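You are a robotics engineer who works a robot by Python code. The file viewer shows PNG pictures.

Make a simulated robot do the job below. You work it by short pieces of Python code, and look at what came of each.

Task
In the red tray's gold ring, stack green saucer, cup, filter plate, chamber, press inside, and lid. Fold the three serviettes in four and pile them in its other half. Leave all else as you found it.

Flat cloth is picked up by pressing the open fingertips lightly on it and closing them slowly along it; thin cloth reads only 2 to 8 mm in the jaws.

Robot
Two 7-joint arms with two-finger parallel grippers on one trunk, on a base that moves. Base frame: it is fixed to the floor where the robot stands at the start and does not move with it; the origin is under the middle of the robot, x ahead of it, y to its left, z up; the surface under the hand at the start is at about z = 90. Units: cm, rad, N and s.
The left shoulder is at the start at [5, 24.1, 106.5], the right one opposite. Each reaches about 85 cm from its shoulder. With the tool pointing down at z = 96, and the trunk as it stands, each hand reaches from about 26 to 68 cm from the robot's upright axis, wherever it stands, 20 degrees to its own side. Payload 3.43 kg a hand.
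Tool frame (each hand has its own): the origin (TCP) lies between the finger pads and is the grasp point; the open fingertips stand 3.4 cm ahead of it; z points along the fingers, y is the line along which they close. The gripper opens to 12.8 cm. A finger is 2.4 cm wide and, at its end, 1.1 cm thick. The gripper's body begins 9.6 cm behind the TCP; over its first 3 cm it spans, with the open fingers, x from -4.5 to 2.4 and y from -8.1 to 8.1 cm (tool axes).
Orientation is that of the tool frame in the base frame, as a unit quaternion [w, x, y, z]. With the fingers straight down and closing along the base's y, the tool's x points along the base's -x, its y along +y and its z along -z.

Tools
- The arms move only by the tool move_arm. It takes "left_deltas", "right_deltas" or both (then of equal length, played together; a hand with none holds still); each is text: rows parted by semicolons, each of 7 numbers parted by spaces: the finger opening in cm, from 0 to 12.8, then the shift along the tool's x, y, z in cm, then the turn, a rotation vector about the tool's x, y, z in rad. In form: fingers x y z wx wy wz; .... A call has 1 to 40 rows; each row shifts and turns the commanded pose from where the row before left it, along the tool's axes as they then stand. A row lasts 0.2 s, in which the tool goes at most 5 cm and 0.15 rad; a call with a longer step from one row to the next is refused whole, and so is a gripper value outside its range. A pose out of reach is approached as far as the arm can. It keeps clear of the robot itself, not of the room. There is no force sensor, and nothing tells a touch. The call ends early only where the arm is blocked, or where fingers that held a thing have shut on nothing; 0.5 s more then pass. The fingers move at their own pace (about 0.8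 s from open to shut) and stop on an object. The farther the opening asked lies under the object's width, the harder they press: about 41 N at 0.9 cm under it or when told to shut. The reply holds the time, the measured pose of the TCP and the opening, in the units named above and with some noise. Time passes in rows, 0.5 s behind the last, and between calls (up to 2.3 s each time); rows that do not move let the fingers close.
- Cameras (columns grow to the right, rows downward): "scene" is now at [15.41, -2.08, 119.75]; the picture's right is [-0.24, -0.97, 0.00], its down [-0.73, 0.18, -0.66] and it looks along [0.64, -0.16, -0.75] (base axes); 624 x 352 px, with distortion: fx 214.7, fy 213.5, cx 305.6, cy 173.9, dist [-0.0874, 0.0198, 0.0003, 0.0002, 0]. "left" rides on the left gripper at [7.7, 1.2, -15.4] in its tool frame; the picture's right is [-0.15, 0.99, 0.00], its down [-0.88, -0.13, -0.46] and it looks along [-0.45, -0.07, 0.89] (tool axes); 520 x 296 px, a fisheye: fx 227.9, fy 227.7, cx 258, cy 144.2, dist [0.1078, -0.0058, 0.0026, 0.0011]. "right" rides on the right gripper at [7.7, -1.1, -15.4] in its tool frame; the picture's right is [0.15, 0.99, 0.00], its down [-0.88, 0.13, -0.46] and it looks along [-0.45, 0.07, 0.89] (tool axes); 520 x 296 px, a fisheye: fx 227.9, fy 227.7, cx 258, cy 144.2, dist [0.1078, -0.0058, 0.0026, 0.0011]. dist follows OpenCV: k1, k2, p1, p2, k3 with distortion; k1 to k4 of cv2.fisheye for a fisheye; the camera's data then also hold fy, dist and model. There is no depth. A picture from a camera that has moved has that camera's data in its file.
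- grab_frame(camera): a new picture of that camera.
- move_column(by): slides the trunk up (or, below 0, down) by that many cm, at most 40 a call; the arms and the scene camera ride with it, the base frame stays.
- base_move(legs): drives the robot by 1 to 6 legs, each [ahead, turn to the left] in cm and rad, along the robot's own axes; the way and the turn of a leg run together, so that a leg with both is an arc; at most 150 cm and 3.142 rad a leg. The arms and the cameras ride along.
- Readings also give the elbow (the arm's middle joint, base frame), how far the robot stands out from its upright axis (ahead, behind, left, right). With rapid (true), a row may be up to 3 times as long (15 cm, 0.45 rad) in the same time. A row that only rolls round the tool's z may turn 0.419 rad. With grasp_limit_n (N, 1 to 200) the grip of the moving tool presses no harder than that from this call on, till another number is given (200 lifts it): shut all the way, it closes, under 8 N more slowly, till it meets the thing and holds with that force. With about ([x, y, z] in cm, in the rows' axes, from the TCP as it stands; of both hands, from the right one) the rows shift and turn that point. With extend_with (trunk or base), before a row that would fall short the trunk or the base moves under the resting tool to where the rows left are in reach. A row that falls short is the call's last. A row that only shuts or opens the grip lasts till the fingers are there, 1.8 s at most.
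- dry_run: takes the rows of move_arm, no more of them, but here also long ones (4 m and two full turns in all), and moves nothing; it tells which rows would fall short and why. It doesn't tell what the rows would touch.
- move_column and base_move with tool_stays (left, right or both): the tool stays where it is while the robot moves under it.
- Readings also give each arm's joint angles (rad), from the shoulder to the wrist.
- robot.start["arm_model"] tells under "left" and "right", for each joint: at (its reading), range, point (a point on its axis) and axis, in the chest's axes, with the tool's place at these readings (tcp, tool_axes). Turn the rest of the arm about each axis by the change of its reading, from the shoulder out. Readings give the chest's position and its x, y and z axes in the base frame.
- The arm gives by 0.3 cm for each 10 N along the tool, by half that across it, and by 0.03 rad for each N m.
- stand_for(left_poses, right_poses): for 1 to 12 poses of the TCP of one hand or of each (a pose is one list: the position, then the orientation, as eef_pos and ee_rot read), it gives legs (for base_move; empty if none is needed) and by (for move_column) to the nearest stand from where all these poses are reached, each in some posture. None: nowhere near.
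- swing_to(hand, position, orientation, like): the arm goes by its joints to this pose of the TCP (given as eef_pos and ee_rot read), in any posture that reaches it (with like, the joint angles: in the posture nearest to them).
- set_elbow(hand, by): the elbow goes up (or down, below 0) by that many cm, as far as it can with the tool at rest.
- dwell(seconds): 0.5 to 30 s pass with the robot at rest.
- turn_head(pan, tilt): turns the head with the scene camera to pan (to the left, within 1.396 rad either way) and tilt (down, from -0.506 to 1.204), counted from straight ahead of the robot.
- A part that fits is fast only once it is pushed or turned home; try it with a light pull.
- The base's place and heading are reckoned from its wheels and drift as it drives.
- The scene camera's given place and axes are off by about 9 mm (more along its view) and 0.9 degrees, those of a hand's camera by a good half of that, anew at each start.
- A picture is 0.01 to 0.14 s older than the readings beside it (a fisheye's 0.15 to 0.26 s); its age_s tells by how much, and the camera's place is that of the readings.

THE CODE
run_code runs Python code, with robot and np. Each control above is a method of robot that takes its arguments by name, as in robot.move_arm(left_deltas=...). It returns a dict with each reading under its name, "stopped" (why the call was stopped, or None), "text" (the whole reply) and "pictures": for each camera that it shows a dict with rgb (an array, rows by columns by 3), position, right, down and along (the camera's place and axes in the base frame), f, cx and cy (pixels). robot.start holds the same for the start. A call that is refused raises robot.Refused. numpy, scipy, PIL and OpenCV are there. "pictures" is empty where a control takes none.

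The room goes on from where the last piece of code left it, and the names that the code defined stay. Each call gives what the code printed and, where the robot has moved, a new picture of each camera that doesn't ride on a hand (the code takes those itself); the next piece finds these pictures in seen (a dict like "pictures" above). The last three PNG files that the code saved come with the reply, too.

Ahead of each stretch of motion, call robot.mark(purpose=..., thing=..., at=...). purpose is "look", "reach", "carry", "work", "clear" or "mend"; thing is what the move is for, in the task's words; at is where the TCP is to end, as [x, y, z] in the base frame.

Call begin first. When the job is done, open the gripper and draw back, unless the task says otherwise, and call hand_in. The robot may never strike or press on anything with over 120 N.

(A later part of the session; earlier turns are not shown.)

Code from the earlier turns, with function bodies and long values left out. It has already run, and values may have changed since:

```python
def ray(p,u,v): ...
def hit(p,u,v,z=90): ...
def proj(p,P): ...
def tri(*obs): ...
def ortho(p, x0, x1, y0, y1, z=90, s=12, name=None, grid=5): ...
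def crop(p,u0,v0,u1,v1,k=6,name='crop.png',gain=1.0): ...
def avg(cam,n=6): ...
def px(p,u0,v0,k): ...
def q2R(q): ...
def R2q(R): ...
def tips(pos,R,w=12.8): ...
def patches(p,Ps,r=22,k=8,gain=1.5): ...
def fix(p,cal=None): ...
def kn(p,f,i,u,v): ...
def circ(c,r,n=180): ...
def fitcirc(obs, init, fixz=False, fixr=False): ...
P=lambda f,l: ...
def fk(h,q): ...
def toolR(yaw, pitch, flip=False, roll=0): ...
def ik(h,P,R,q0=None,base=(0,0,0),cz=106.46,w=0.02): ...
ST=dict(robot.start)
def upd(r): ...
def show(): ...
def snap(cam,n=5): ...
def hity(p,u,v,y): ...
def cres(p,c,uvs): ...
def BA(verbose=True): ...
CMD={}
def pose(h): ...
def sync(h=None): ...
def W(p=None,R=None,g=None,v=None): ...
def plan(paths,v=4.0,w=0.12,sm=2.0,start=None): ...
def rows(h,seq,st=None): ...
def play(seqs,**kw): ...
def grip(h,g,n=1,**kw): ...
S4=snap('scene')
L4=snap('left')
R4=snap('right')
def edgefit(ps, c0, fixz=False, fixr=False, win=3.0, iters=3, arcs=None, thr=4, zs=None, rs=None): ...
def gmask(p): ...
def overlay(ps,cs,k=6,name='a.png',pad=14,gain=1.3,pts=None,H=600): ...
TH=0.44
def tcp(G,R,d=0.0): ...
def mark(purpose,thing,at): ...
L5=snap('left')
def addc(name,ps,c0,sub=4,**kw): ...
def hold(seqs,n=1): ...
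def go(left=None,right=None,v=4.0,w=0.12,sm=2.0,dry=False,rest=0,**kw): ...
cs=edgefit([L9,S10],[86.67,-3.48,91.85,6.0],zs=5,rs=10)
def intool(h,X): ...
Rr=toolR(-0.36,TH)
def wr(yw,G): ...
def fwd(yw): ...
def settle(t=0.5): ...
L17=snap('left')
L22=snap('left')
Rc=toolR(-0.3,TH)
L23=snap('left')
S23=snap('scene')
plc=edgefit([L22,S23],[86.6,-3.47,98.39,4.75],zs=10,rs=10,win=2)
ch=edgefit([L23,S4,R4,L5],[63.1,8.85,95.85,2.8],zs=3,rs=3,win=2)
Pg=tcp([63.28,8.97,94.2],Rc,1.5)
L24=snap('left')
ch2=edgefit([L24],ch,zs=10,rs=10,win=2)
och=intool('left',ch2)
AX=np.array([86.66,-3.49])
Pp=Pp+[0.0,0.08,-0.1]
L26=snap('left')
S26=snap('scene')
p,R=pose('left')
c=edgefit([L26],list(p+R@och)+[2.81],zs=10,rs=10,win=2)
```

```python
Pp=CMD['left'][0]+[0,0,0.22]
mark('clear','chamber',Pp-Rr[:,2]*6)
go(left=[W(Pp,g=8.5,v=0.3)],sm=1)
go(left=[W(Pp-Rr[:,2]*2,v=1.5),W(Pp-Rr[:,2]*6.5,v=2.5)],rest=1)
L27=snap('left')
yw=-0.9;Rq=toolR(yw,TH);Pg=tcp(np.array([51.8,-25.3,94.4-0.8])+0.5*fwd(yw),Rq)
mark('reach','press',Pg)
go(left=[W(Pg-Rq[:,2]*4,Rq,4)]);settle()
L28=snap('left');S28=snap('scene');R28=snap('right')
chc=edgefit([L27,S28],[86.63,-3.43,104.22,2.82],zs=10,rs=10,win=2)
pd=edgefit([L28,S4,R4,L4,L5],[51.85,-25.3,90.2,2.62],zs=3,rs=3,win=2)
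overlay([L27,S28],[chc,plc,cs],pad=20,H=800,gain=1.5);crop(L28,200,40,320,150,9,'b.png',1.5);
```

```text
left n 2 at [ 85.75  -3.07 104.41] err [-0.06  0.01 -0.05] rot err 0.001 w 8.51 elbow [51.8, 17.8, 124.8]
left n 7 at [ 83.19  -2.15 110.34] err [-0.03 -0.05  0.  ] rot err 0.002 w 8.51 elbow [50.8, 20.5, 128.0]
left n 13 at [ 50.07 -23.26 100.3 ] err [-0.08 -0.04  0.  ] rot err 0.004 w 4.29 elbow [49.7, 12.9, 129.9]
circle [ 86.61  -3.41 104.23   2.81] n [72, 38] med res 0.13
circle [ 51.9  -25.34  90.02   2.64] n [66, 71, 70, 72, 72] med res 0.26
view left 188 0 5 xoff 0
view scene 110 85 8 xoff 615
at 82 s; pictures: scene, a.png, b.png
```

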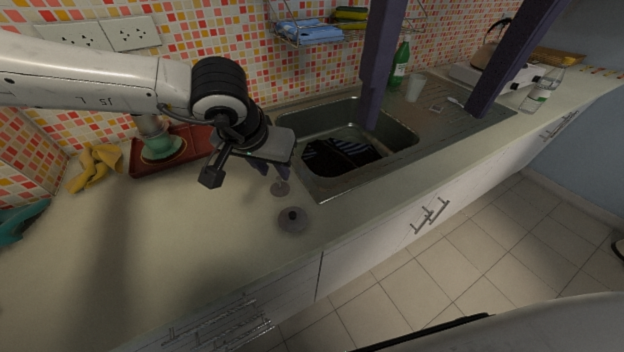

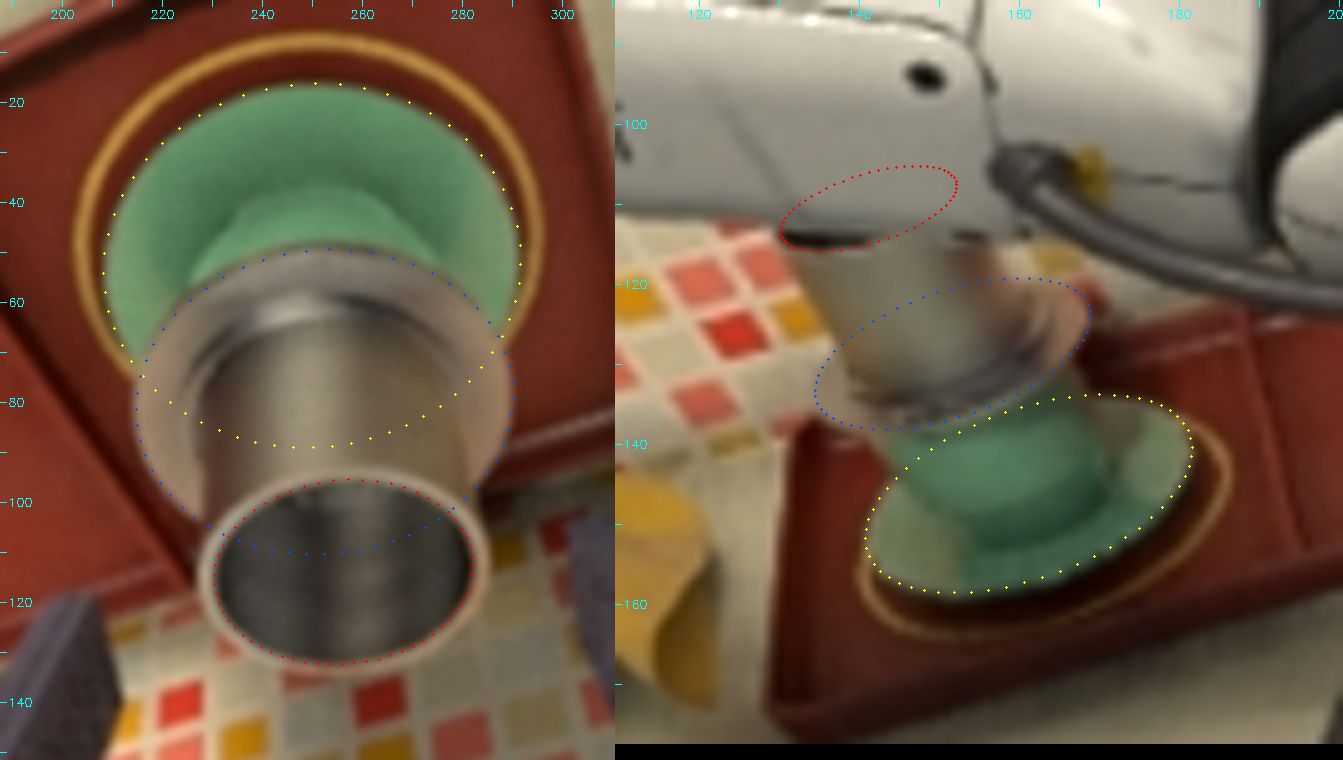

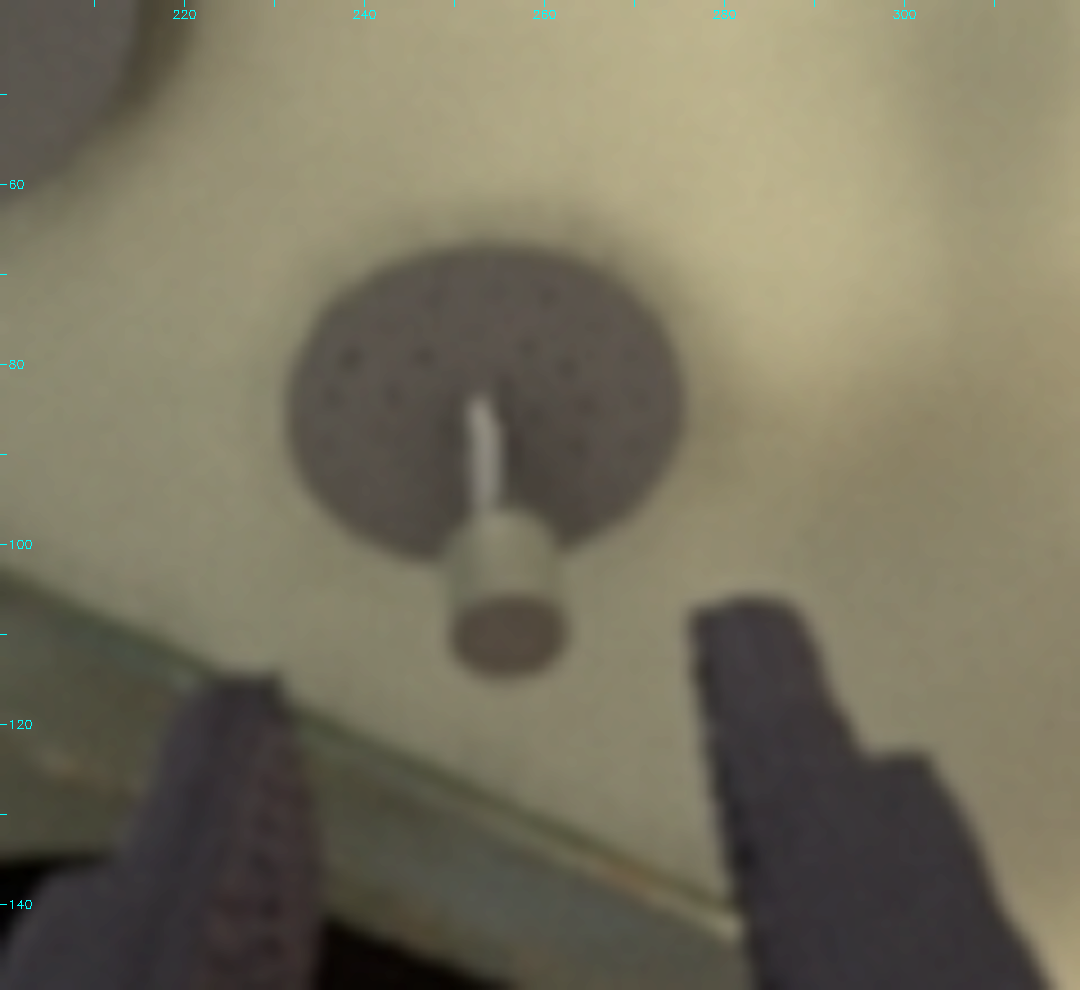

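```python
l28=px(L28,200,40,9)
d1=edgefit([L28],[51.8,-25.3,90.15,2.62],fixz=True,rs=3,win=2)
def onaxis(obs,xy):
    o,d=ray(*obs);t=((np.array(xy)-o[:2])@d[:2])/(d[:2]@d[:2]);return o+t*d
print('knob top',onaxis(l28(508,637),d1[:2]), tri(l28(508,637),(S4,278.1,177.3),(R4,310.5,165.5)))
print('knob bottom',onaxis(l28(500,508),d1[:2]-0.58*fwd(yw)[:2]))
p,R=pose('left')
for uv in [(930,752),(862,762),(795,598),(690,610),(45,880),(125,858)]:
    o,d=ray(*l28(*uv));o=R.T@(o-p);d=R.T@d;print(uv,np.round(o+d*(1.2-o[0])/d[0],2))
print(ST['left_width'])
```

```text
circle [ 51.85 -25.35  90.15   2.64] n [66] med res 0.14
knob top [ 51.82785765 -25.36581405  94.34478017] (array([ 51.50710465, -25.14280212,  94.49835068]), [0.21, 0.14, 0.35])
knob bottom [ 51.5560661  -24.84959396  92.71723324]
(930, 752) [ 1.2   3.63 -1.11]
(862, 762) [ 1.2   3.08 -1.12]
(795, 598) [1.2  3.11 3.12]
(690, 610) [1.2  2.07 3.22]
(45, 880) [ 1.2  -3.64 -1.02]
(125, 858) [ 1.2  -2.98 -0.83]
3.99
at 82 s; pictures: none, as the robot has not moved
```

```python
Pg=tcp(np.array([51.83,-25.35,93.45])+0.45*fwd(yw),Rq)
mark('reach','press',Pg)
go(left=[W(Pg-Rq[:,2]*1.5,g=3,v=2),W(Pg,v=1)],rest=1)
grip('left',0,grasp_limit_n=7);settle()
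L29=snap('left')
d2=edgefit([L29],d1,fixz=True,rs=10,win=2)
print(ST['left_width']);crop(L29,200,40,320,150,9,'b.png',1.5);overlay([L29],[d2],pad=30,H=600);
```

```text
left n 6 at [ 51.17 -24.66  96.55] err [-0.04 -0.09  0.02] rot err 0.004 w 3.0 elbow [50.1, 11.1, 127.6]
left n 1 at [ 51.18 -24.6   96.56] err [-0.03 -0.03  0.03] rot err 0.004 w 1.29 elbow [50.2, 11.2, 127.6]
circle [ 51.82 -25.41  90.15   2.63] n [52] med res 0.13
1.29
view left 196 43 6 xoff 0
at 86 s; pictures: scene, b.png, a.png
```

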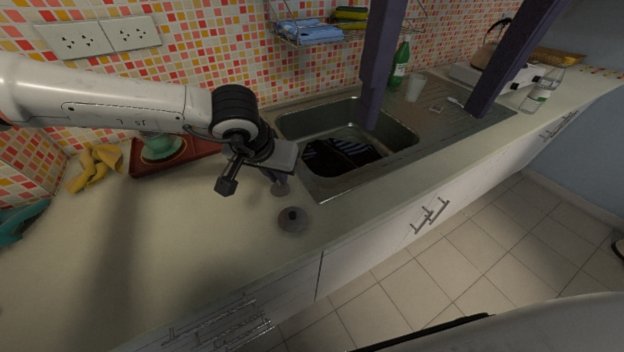

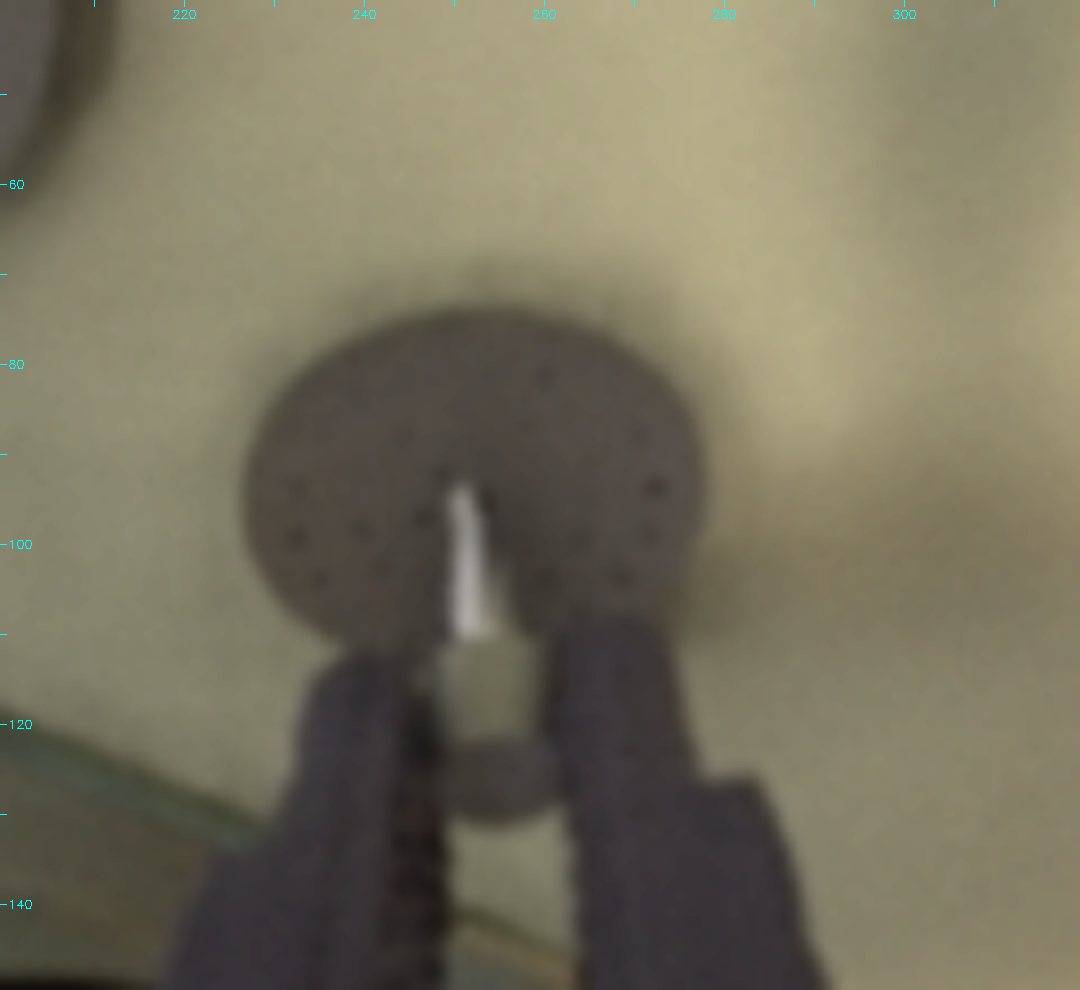

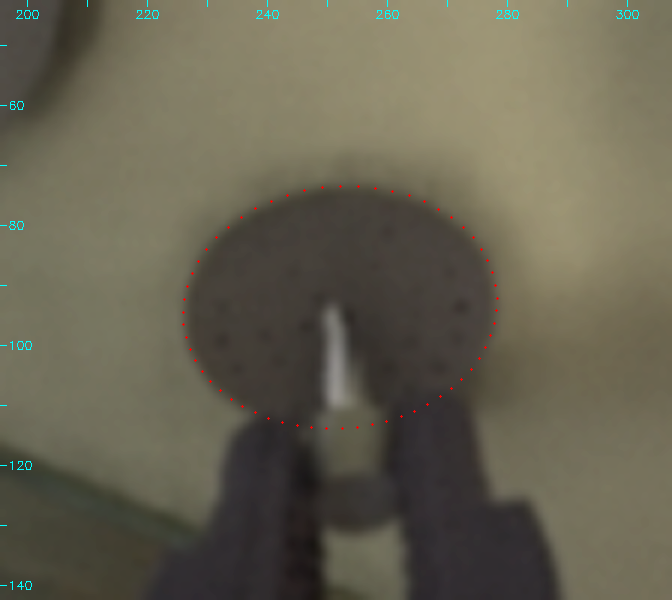

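```python
od=intool('left',[51.82,-25.39,90.15])
AX=np.array([86.61,-3.41])
Pp=np.array([*AX,104.23+1.2])-Rr@od
path=[W(Pg+[0.5,0.5,4],v=2),W(Pp+[-9,-3,1.5],Rr),W(Pp+[-3,-1,1.2],v=3),W(Pp,v=1.5)]
r=go(left=path,dry=True)
if 'every row is in reach' in r['text']:
    mark('carry','press',Pp)
    go(left=path,grasp_limit_n=15);settle()
    L30=snap('left');S30=snap('scene')
    p,R=pose('left');c=edgefit([L30],list(p+R@od)+[2.63],zs=10,rs=10,win=2);print(p+R@od)
    overlay([L30,S30],[c,chc,plc],pad=25,H=900,gain=1.5)
```

```text
17 rows: every row is in reach
left n 17 at [ 85.64  -3.08 111.87] err [-0.04 -0.02  0.03] rot err 0.003 w 1.29 elbow [50.9, 15.6, 127.6]
circle [ 86.61  -3.48 105.45   2.67] n [51] med res 0.31
[ 86.5663639   -3.43707949 105.44639514]
view left 184 0 6 xoff 0
view scene 103 76 10 xoff 768
at 91 s; pictures: scene, a.png
```

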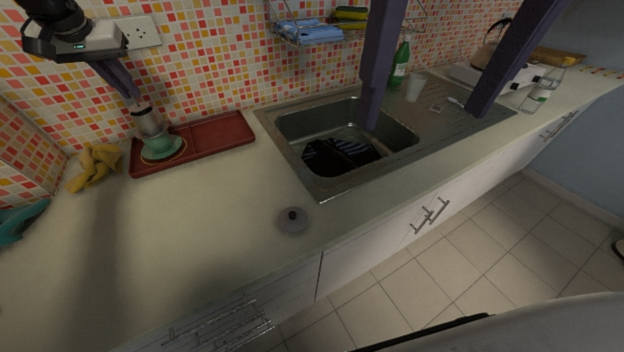

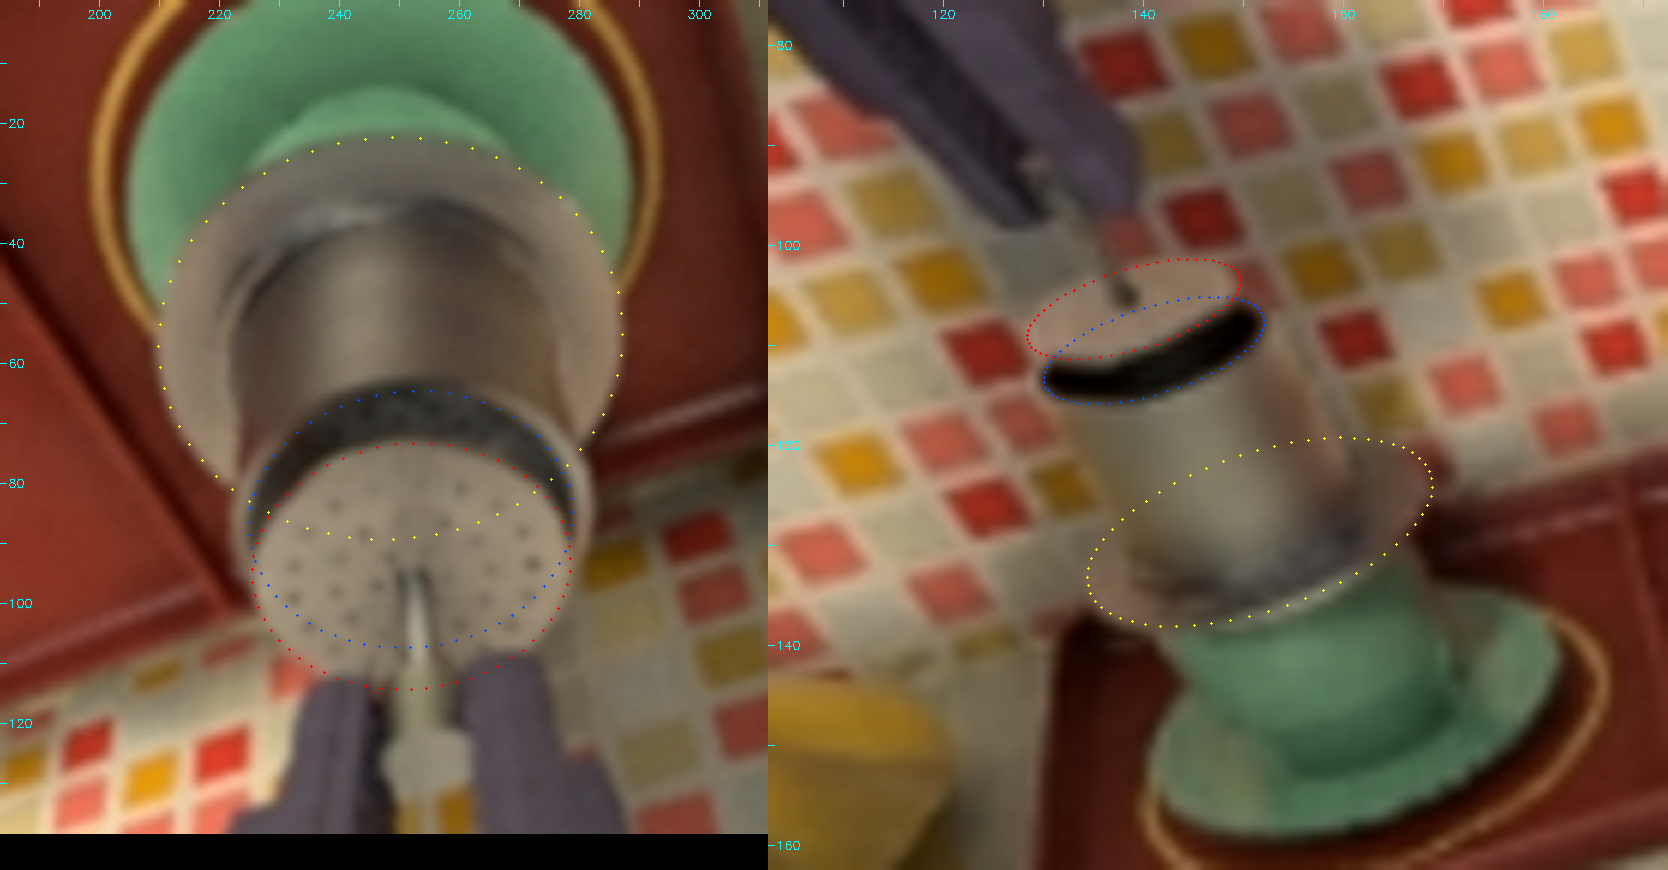

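```python
c1=edgefit([L30],chc,fixz=True,fixr=True,win=2.5,arcs=[lambda a,uv:uv[:,1]<78])
c2=edgefit([L30,L27],chc,zs=2,rs=10,win=2.5,arcs=[lambda a,uv:uv[:,1]<78,None])
tgt=(c1[:2]+c2[:2])/2; cur=(c[:2]+(p+R@od)[:2])/2
print('shift',tgt-cur)
Pp=Pp+np.array([*np.clip(tgt-cur,-.15,.15),0])
mark('carry','press',Pp+[0,0,-6.6])
go(left=[W(Pp+[0,0,-0.6],v=0.6),W(Pp+[0,0,-2.0],v=0.5)],sm=1,rest=1)
L31=snap('left')
p,R=pose('left');overlay([L31],[list(p+R@od)+[2.63],chc,plc],pad=25,H=900,gain=1.5);
```

```text
circle [ 86.46  -3.39 104.23   2.8 ] n [27] med res 0.42
circle [ 86.32  -3.27 104.55   2.75] n [26, 72] med res 0.12
shift [-0.19747654  0.12702786]
left n 6 at [ 85.52  -3.   109.8 ] err [-0.01 -0.07 -0.04] rot err 0.003 w 1.29 elbow [51.2, 16.8, 127.0]
view left 183 6 6 xoff 0
at 92 s; pictures: scene, a.png
```

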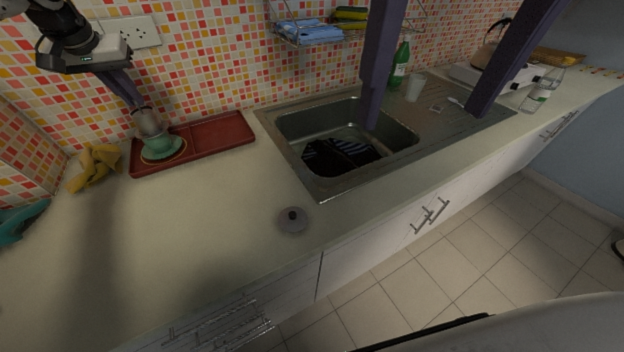

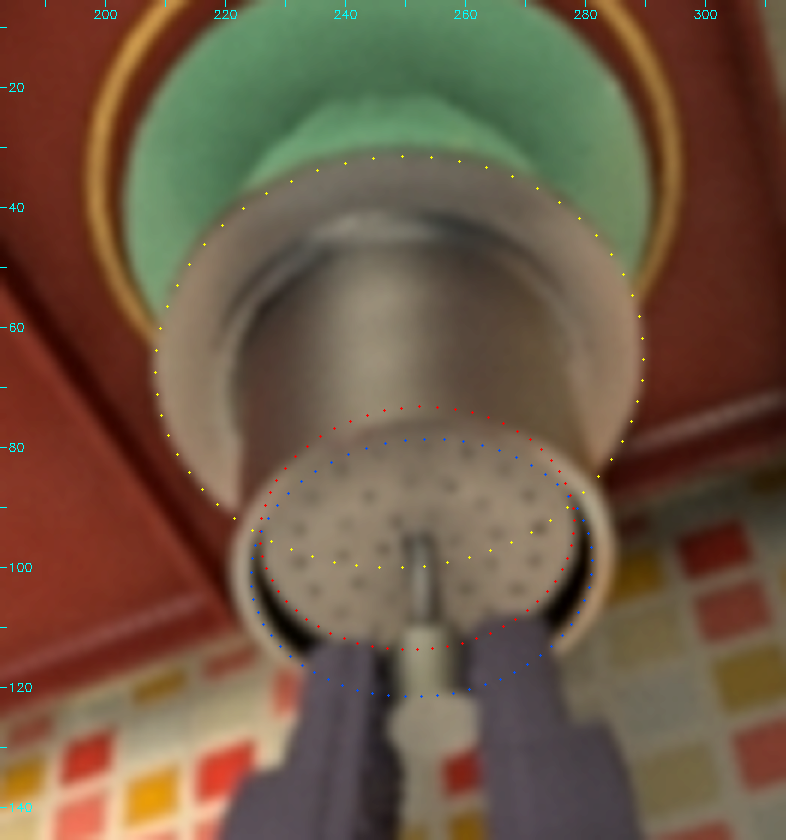

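```python
mark('carry','press',Pp+[0,0,-6.6])
go(left=[W(Pp+[0.03,0,-5.4],v=1.0),W(Pp+[0.03,0,-6.3],v=0.4)],sm=1,rest=1)
e=pose('left')[0][2]-CMD['left'][0][2]
if e<0.06:
    go(left=[W(Pp+[0.03,0,-6.75],v=0.3)],sm=1,rest=1)
L32=snap('left')
p,R=pose('left');print(p+R@od);overlay([L32],[chc,plc],pad=25,H=900,gain=1.5);
```

```text
left n 8 at [ 85.57  -3.01 105.5 ] err [ 0.01 -0.08 -0.04] rot err 0.004 w 1.29 elbow [51.7, 17.8, 125.2]
left n 4 at [ 85.56  -3.02 105.36] err [ 0.   -0.09  0.27] rot err 0.003 w 1.29 elbow [51.7, 17.9, 125.1]
[86.51119958 -3.36239196 98.95031303]
view left 180 27 5 xoff 0
at 95 s; pictures: scene, a.png
```

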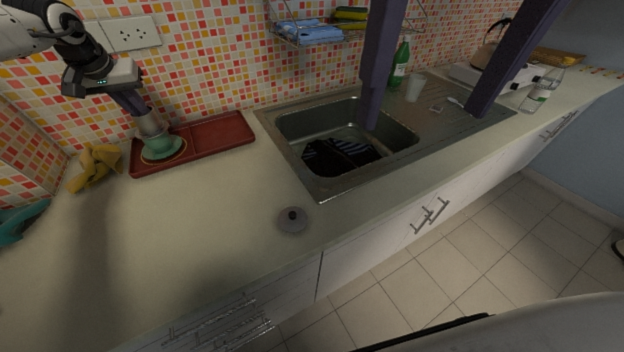

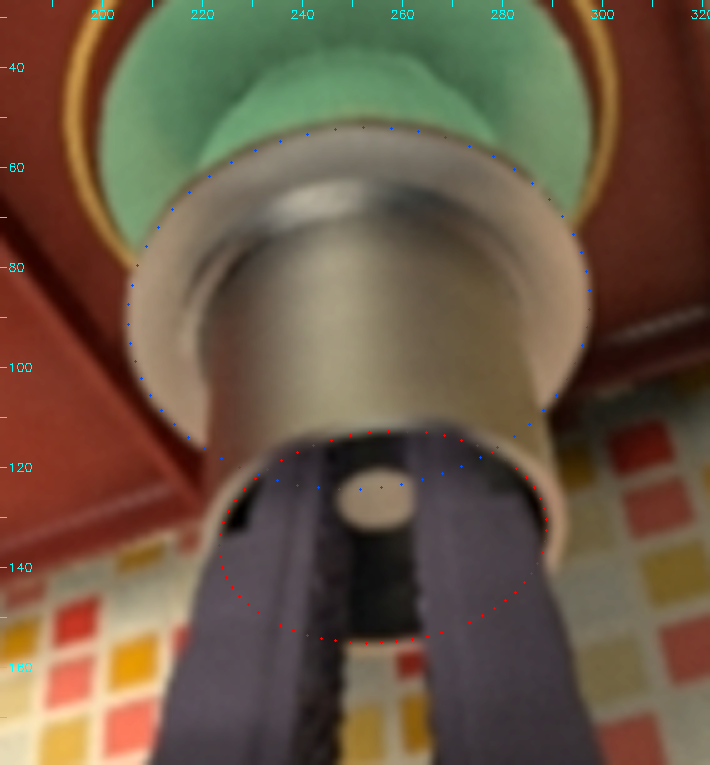

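```python
Pp=CMD['left'][0]+[0,0,0.3]
mark('clear','press',Pp+[-2,0.7,7])
go(left=[W(Pp,g=1.8,v=0.3)],sm=1,rest=1)
go(left=[W(Pp+[-0.15,0.05,2.8],v=0.9),W(Pp+[-2.2,0.8,7],v=2)],rest=1)
L33=snap('left')
yw=-1.1;Rq=toolR(yw,TH);Pg=tcp(np.array([42.25,-22.85,91.9])+0.45*fwd(yw),Rq)
mark('reach','lid',Pg)
go(left=[W(Pg-Rq[:,2]*4,Rq,4)]);settle()
L34=snap('left');S34=snap('scene');R34=snap('right')
chc2=edgefit([L33],chc,zs=10,rs=10,win=2)
ld=edgefit([L34,S4,R4,L4,L17],[42.2,-22.85,90.75,3.43],zs=3,rs=3,win=1.5)
overlay([L33,S34],[chc2,plc,cs],pad=20,H=800,gain=1.5);crop(L34,200,40,320,150,9,'b.png',1.5);overlay([L34,S4,R4],[ld],pad=20,H=600,gain=1.5,name='c.png');
```

```text
left n 3 at [ 85.54  -3.01 105.39] err [-0.02 -0.08 -0.  ] rot err 0.003 w 1.79 elbow [51.7, 18.1, 125.2]
left n 9 at [ 83.33  -2.19 112.4 ] err [-0.03 -0.06  0.01] rot err 0.003 w 1.79 elbow [50.7, 19.8, 128.7]
left n 15 at [ 40.99 -20.53  98.74] err [-0.03 -0.09  0.14] rot err 0.004 w 3.99 elbow [49.81, 13.5, 130.1]
circle [ 86.62  -3.43 104.23   2.81] n [50] med res 0.10
circle [ 42.21 -22.84  90.82   3.43] n [54, 70, 53, 61, 69] med res 0.24
view left 188 0 5 xoff 0
view scene 110 85 8 xoff 600
view left 202 51 5 xoff 0
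view scene 257 185 8 xoff 515
view right 276 88 8 xoff 1075
at 102 s; pictures: scene, a.png, b.png, c.png
```

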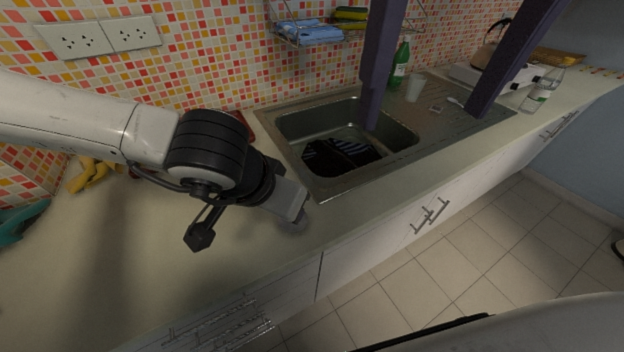

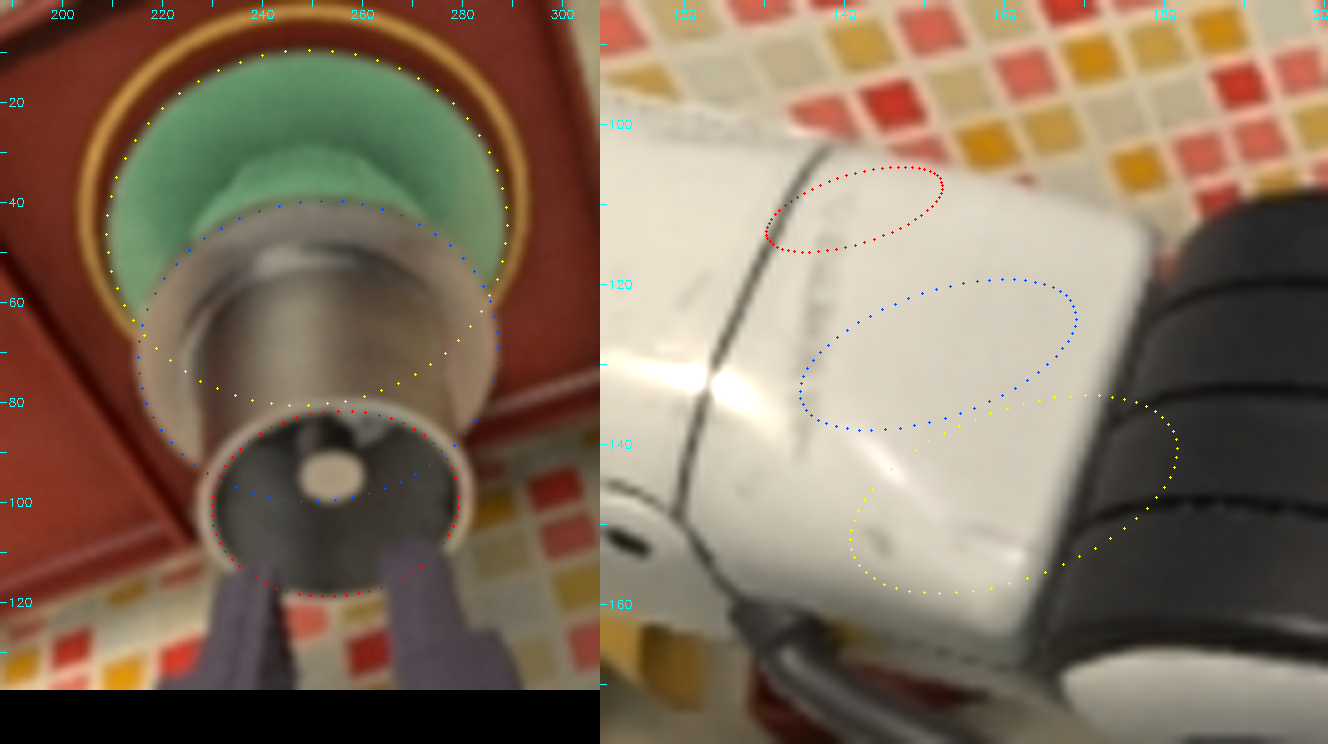

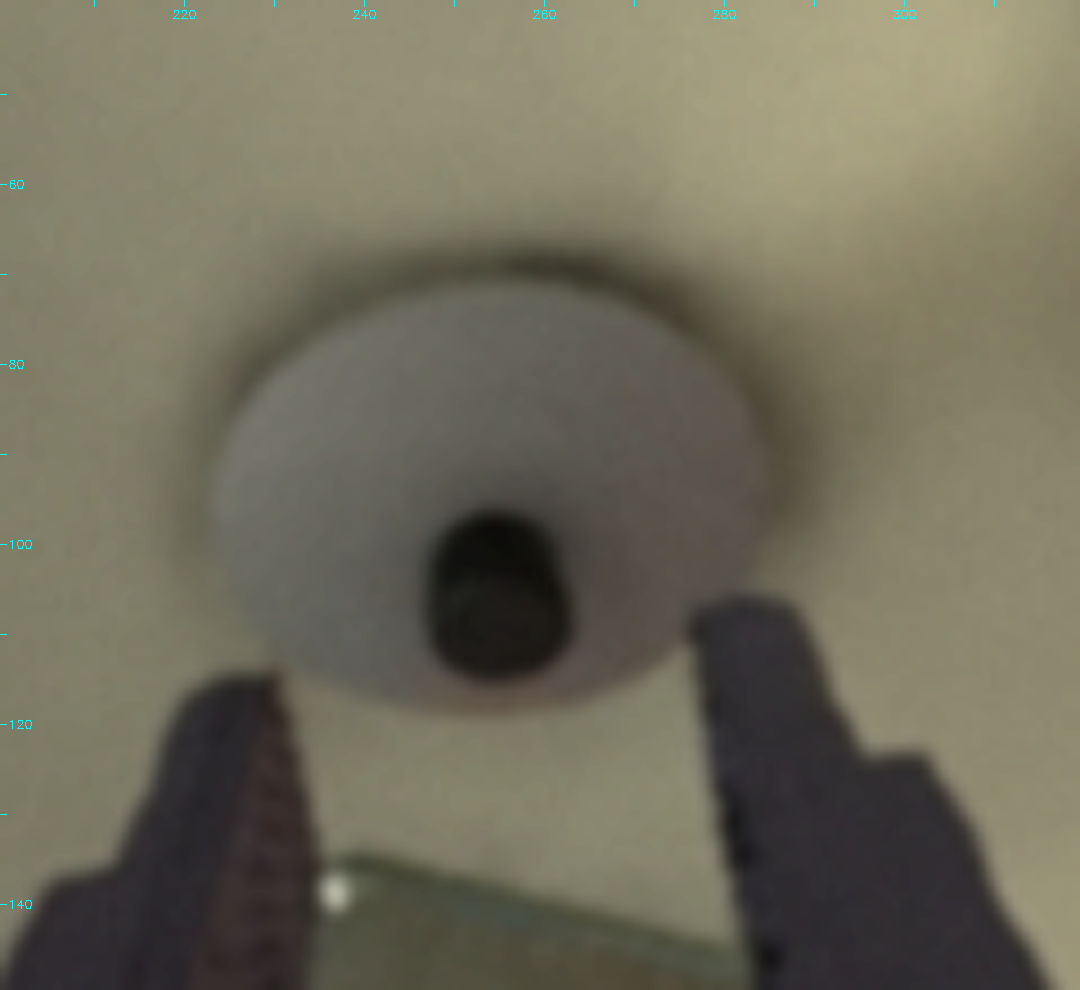

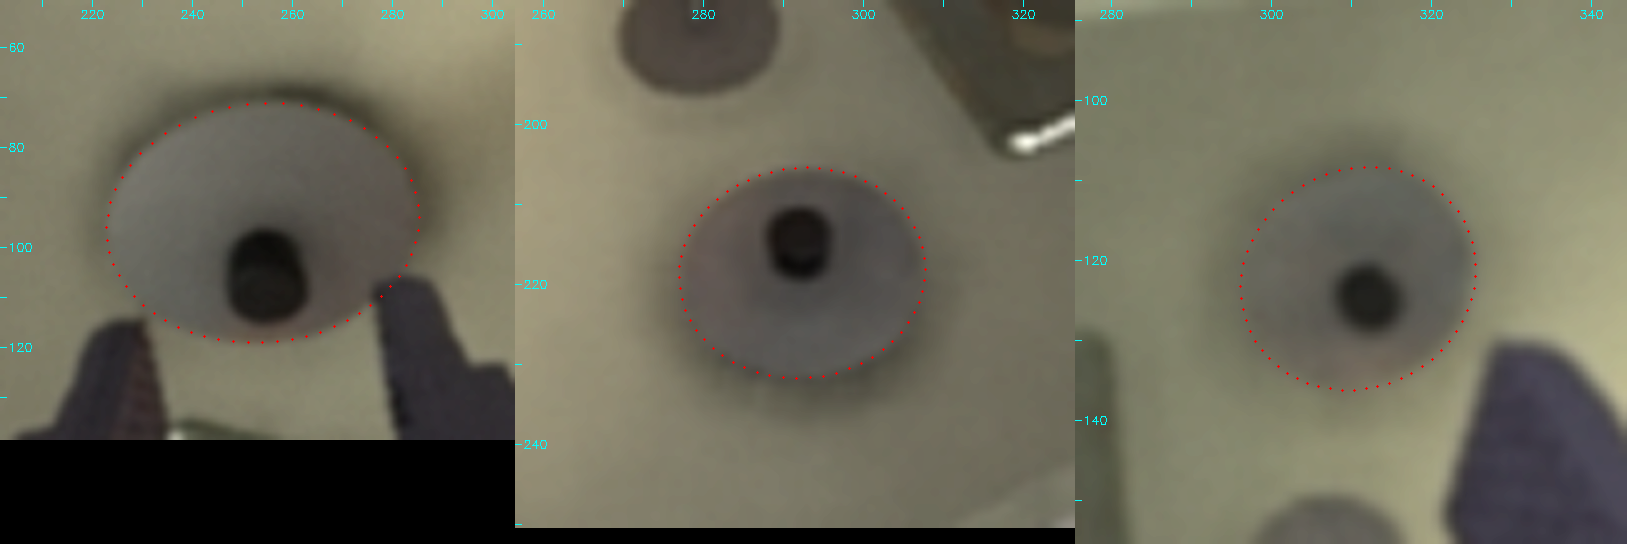

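```python
l34=px(L34,200,40,9)
print('top',onaxis(l34(500,628),ld[:2]),'far edge',onaxis(l34(497,686),ld[:2]+0.78*fwd(yw)[:2]),'base',onaxis(l34(497,510),ld[:2]-0.7*fwd(yw)[:2]))
print(hit(*l34(425,620),92.7),hit(*l34(575,620),92.7))
```

```text
top [ 42.17052887 -22.85112914  92.72271162] far edge [ 42.37620804 -23.60642084  92.8912198 ] base [ 41.99008277 -22.16977326  91.44555713]
[ 41.30043973 -22.9761446   92.7       ] [ 42.98040248 -22.52012948  92.7       ]
at 102 s; pictures: none, as the robot has not moved
```

```python
Pg=tcp(np.array([42.2,-22.85,92.0])+0.7*fwd(yw),Rq)
mark('reach','lid',Pg)
go(left=[W(Pg-Rq[:,2]*1.5,g=3.2,v=2),W(Pg,v=1)],rest=2)
grip('left',0,grasp_limit_n=7);settle()
L35=snap('left')
ld2=edgefit([L35],ld,fixz=True,rs=10,win=1.5);print(ST['left_width'])
overlay([L35],[ld2],pad=30,H=700,gain=1.5,name='b.png')
ol=intool('left',ld2)
AX=np.array([86.56,-3.41])
Pp=np.array([*AX,104.23+0.2])-Rr@ol
if 1.3<ST['left_width']<2.0:
    mark('carry','lid',Pp)
    go(left=[W(Pg+[1,1,4],v=2),W(Pp+[-9,-3,3],Rr),W(Pp+[-3,-1,3],v=3),W(Pp+[0,0,1.7],v=1.5)],grasp_limit_n=15);settle()
    L36=snap('left');S36=snap('scene')
    p,R=pose('left');c=edgefit([L36],list(p+R@ol)+[3.43],zs=10,rs=10,win=2);print(p+R@ol)
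    overlay([L36,S36],[c,chc2,plc],pad=25,H=900,gain=1.5)
```

```text
left n 7 at [ 41.85 -22.28  95.19] err [-0.01 -0.1   0.11] rot err 0.006 w 3.12 elbow [50.2, 11.5, 127.8]
left n 1 at [ 41.83 -22.27  95.19] err [-0.03 -0.09  0.11] rot err 0.006 w 1.71 elbow [50.2, 11.5, 127.8]
circle [ 42.1  -22.85  90.82   3.43] n [43] med res 0.25
1.71
view left 186 45 6 xoff 0
left n 19 at [ 85.94  -3.28 110.47] err [-0.02 -0.1  -0.03] rot err 0.005 w 1.67 elbow [51.1, 15.5, 126.9]
circle [ 86.51  -3.44 106.13   3.42] n [50] med res 0.28
[ 86.54396475  -3.48681147 106.13087265]
view left 183 0 5 xoff 0
view scene 98 72 9 xoff 655
at 110 s; pictures: scene, b.png, a.png
```

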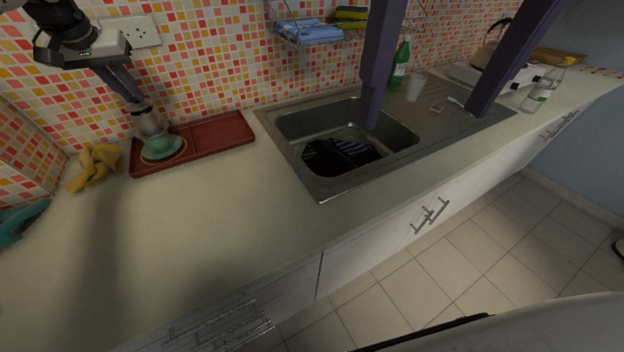

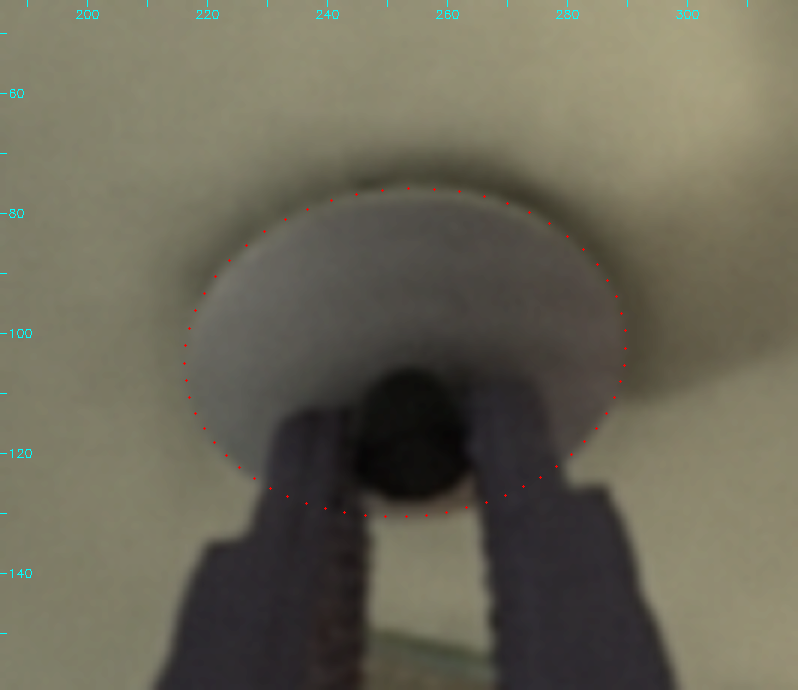

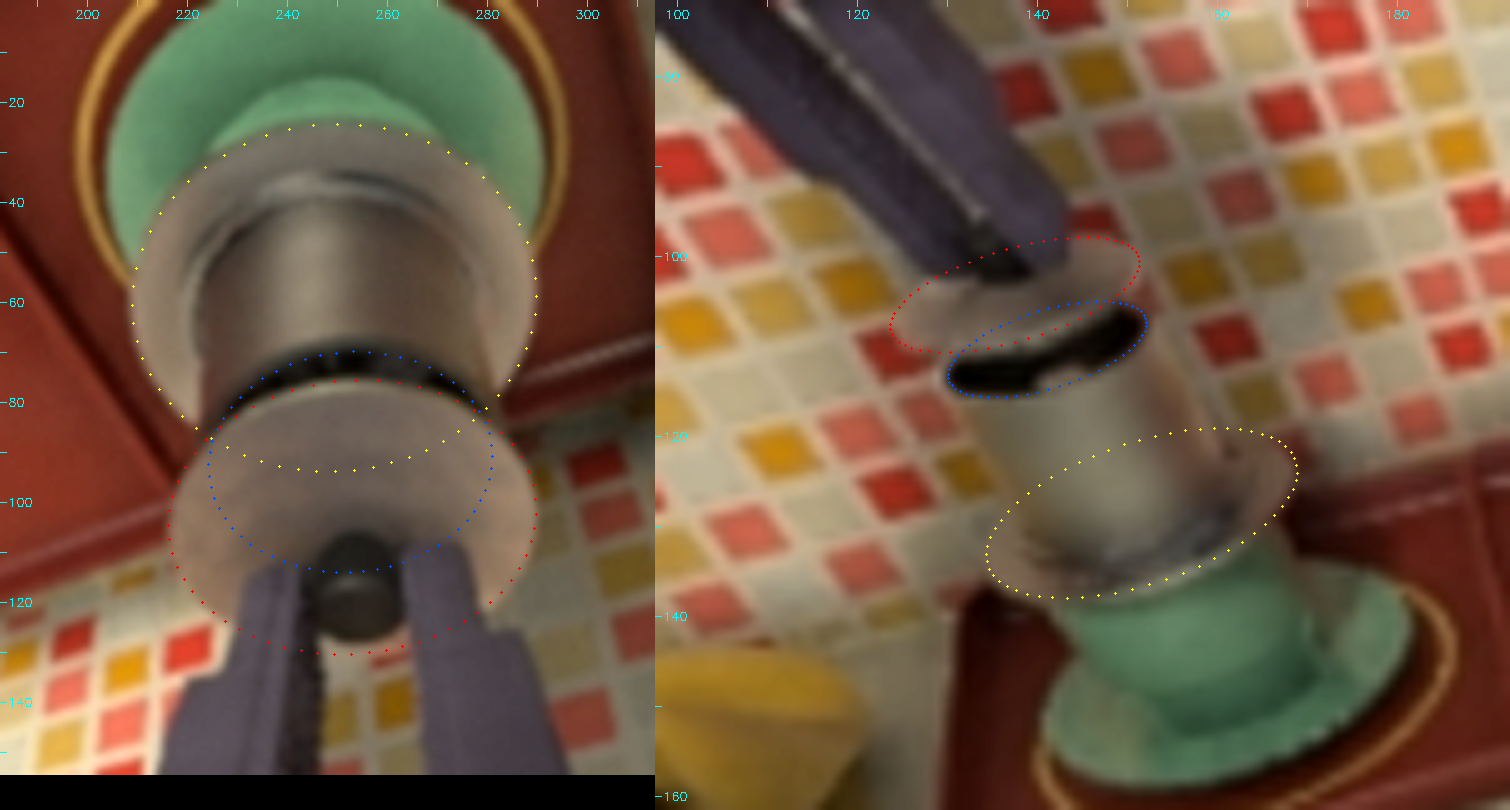

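```python
Pp=Pp+[0,0.08,-0.1]
mark('carry','lid',Pp)
go(left=[W(Pp+[0,0,1.2],v=0.6),W(Pp,v=0.4)],sm=1,rest=1)
L37=snap('left');S37=snap('scene')
p,R=pose('left');c=edgefit([L37],list(p+R@ol)+[3.43],zs=10,rs=10,win=2);print(p+R@ol)
overlay([L37,S37],[c,plc],pad=25,H=900,gain=1.5);
```

```text
left n 7 at [ 85.97  -3.23 108.8 ] err [ 0.01 -0.13  0.1 ] rot err 0.004 w 1.67 elbow [51.4, 16.3, 126.2]
circle [ 86.69  -3.51 104.44   3.44] n [47] med res 0.15
[ 86.5707509   -3.47693164 104.43236097]
view left 182 5 5 xoff 0
view scene 102 78 9 xoff 675
at 111 s; pictures: scene, a.png
```

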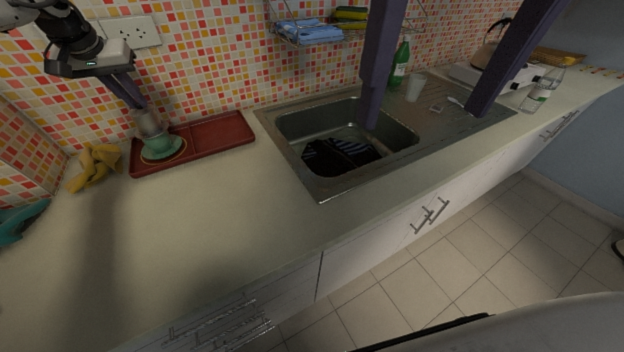

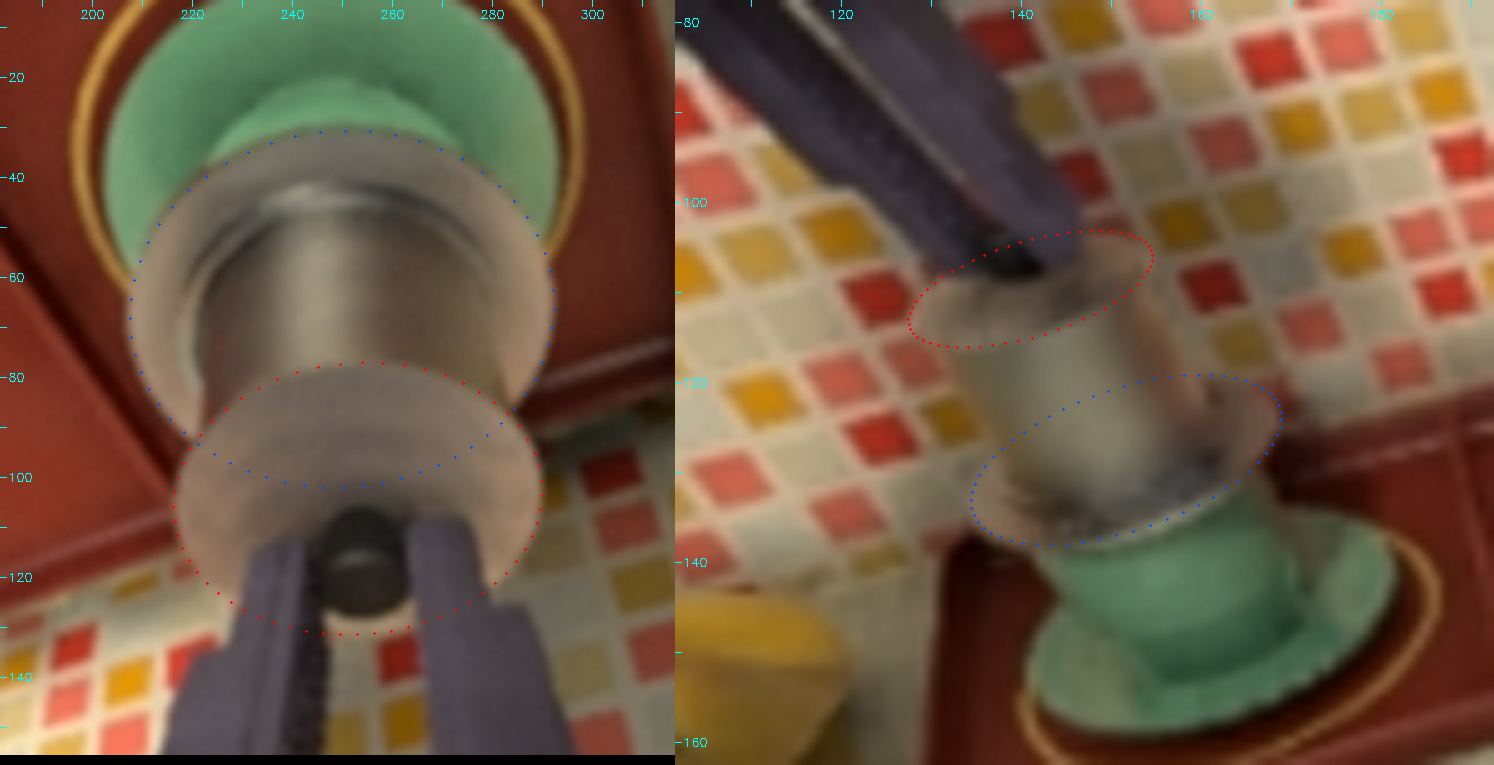

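```python
Pp=CMD['left'][0]+[0,0,0.12]
mark('clear','lid',[62,-3,115])
go(left=[W(Pp,g=3.5,v=0.3)],sm=1,rest=1)
go(left=[W(Pp-Rr[:,2]*2,v=1.2),W(Pp-Rr[:,2]*5,v=2.5)],rest=1)
L38=snap('left')
go(left=[W([62,-3,115],toolR(-0.414,0.15),g=5)])
S38=snap('scene')
c=edgefit([L38,S38],[86.6,-3.45,104.44,3.43],zs=3,rs=10,win=2)
overlay([L38,S38],[c,plc,cs],pad=20,H=800,gain=1.5)
mark('reach','pink serviette',[60,12,115])
r=upd(robot.base_move(legs=[[0,0.28]]));upd(robot.turn_head(pan=0.25,tilt=0.85));show();sync()
S39=snap('scene');L39=snap('left');R39=snap('right')
crop(S39,0,0,624,352,3,'b.png',1.4);crop(R39,0,0,520,296,3,'c.png',1.6);
```

```text
left n 3 at [ 86.01  -3.13 108.75] err [ 0.05 -0.03 -0.07] rot err 0.004 w 3.5 elbow [51.4, 16.4, 126.2]
left n 6 at [ 83.98  -2.42 113.39] err [ 0.01 -0.07  0.05] rot err 0.004 w 3.5 elbow [50.7, 18.51, 128.8]
left n 8 at [ 62.08  -3.09 115.06] err [ 0.08 -0.09  0.06] rot err 0.003 w 4.98 elbow [47.6, 25.7, 133.5]
circle [ 86.8   -3.51 104.43   3.48] n [63, 53] med res 0.23
view left 188 0 5 xoff 0
view scene 107 82 8 xoff 600
time 118.6 | left_eef_pos [60.43, 12.01, 115.05] | left_width 4.98 | left_elbow [38.59, 35.7, 133.4] | left_joint angles [2.208, 0.648, -1.868, 1.515, -1.187, 1.606, -2.328] | right_eef_pos [36.02, -25.22, 123.65] | right_width 12.81 | right_elbow [17.1, -47.4, 139.6] | right_joint angles [2.686, 0.752, -1.946, 1.862, -0.703, 1.777, -2.094] | chest position [7.12, -1.62, 118.49] | robot x, y, heading [7.01, -1.8, -0.134] | stands out [54.0, 28.0, 48.0, 51.0] |
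at 119 s; pictures: scene, a.png, b.png, c.png
```

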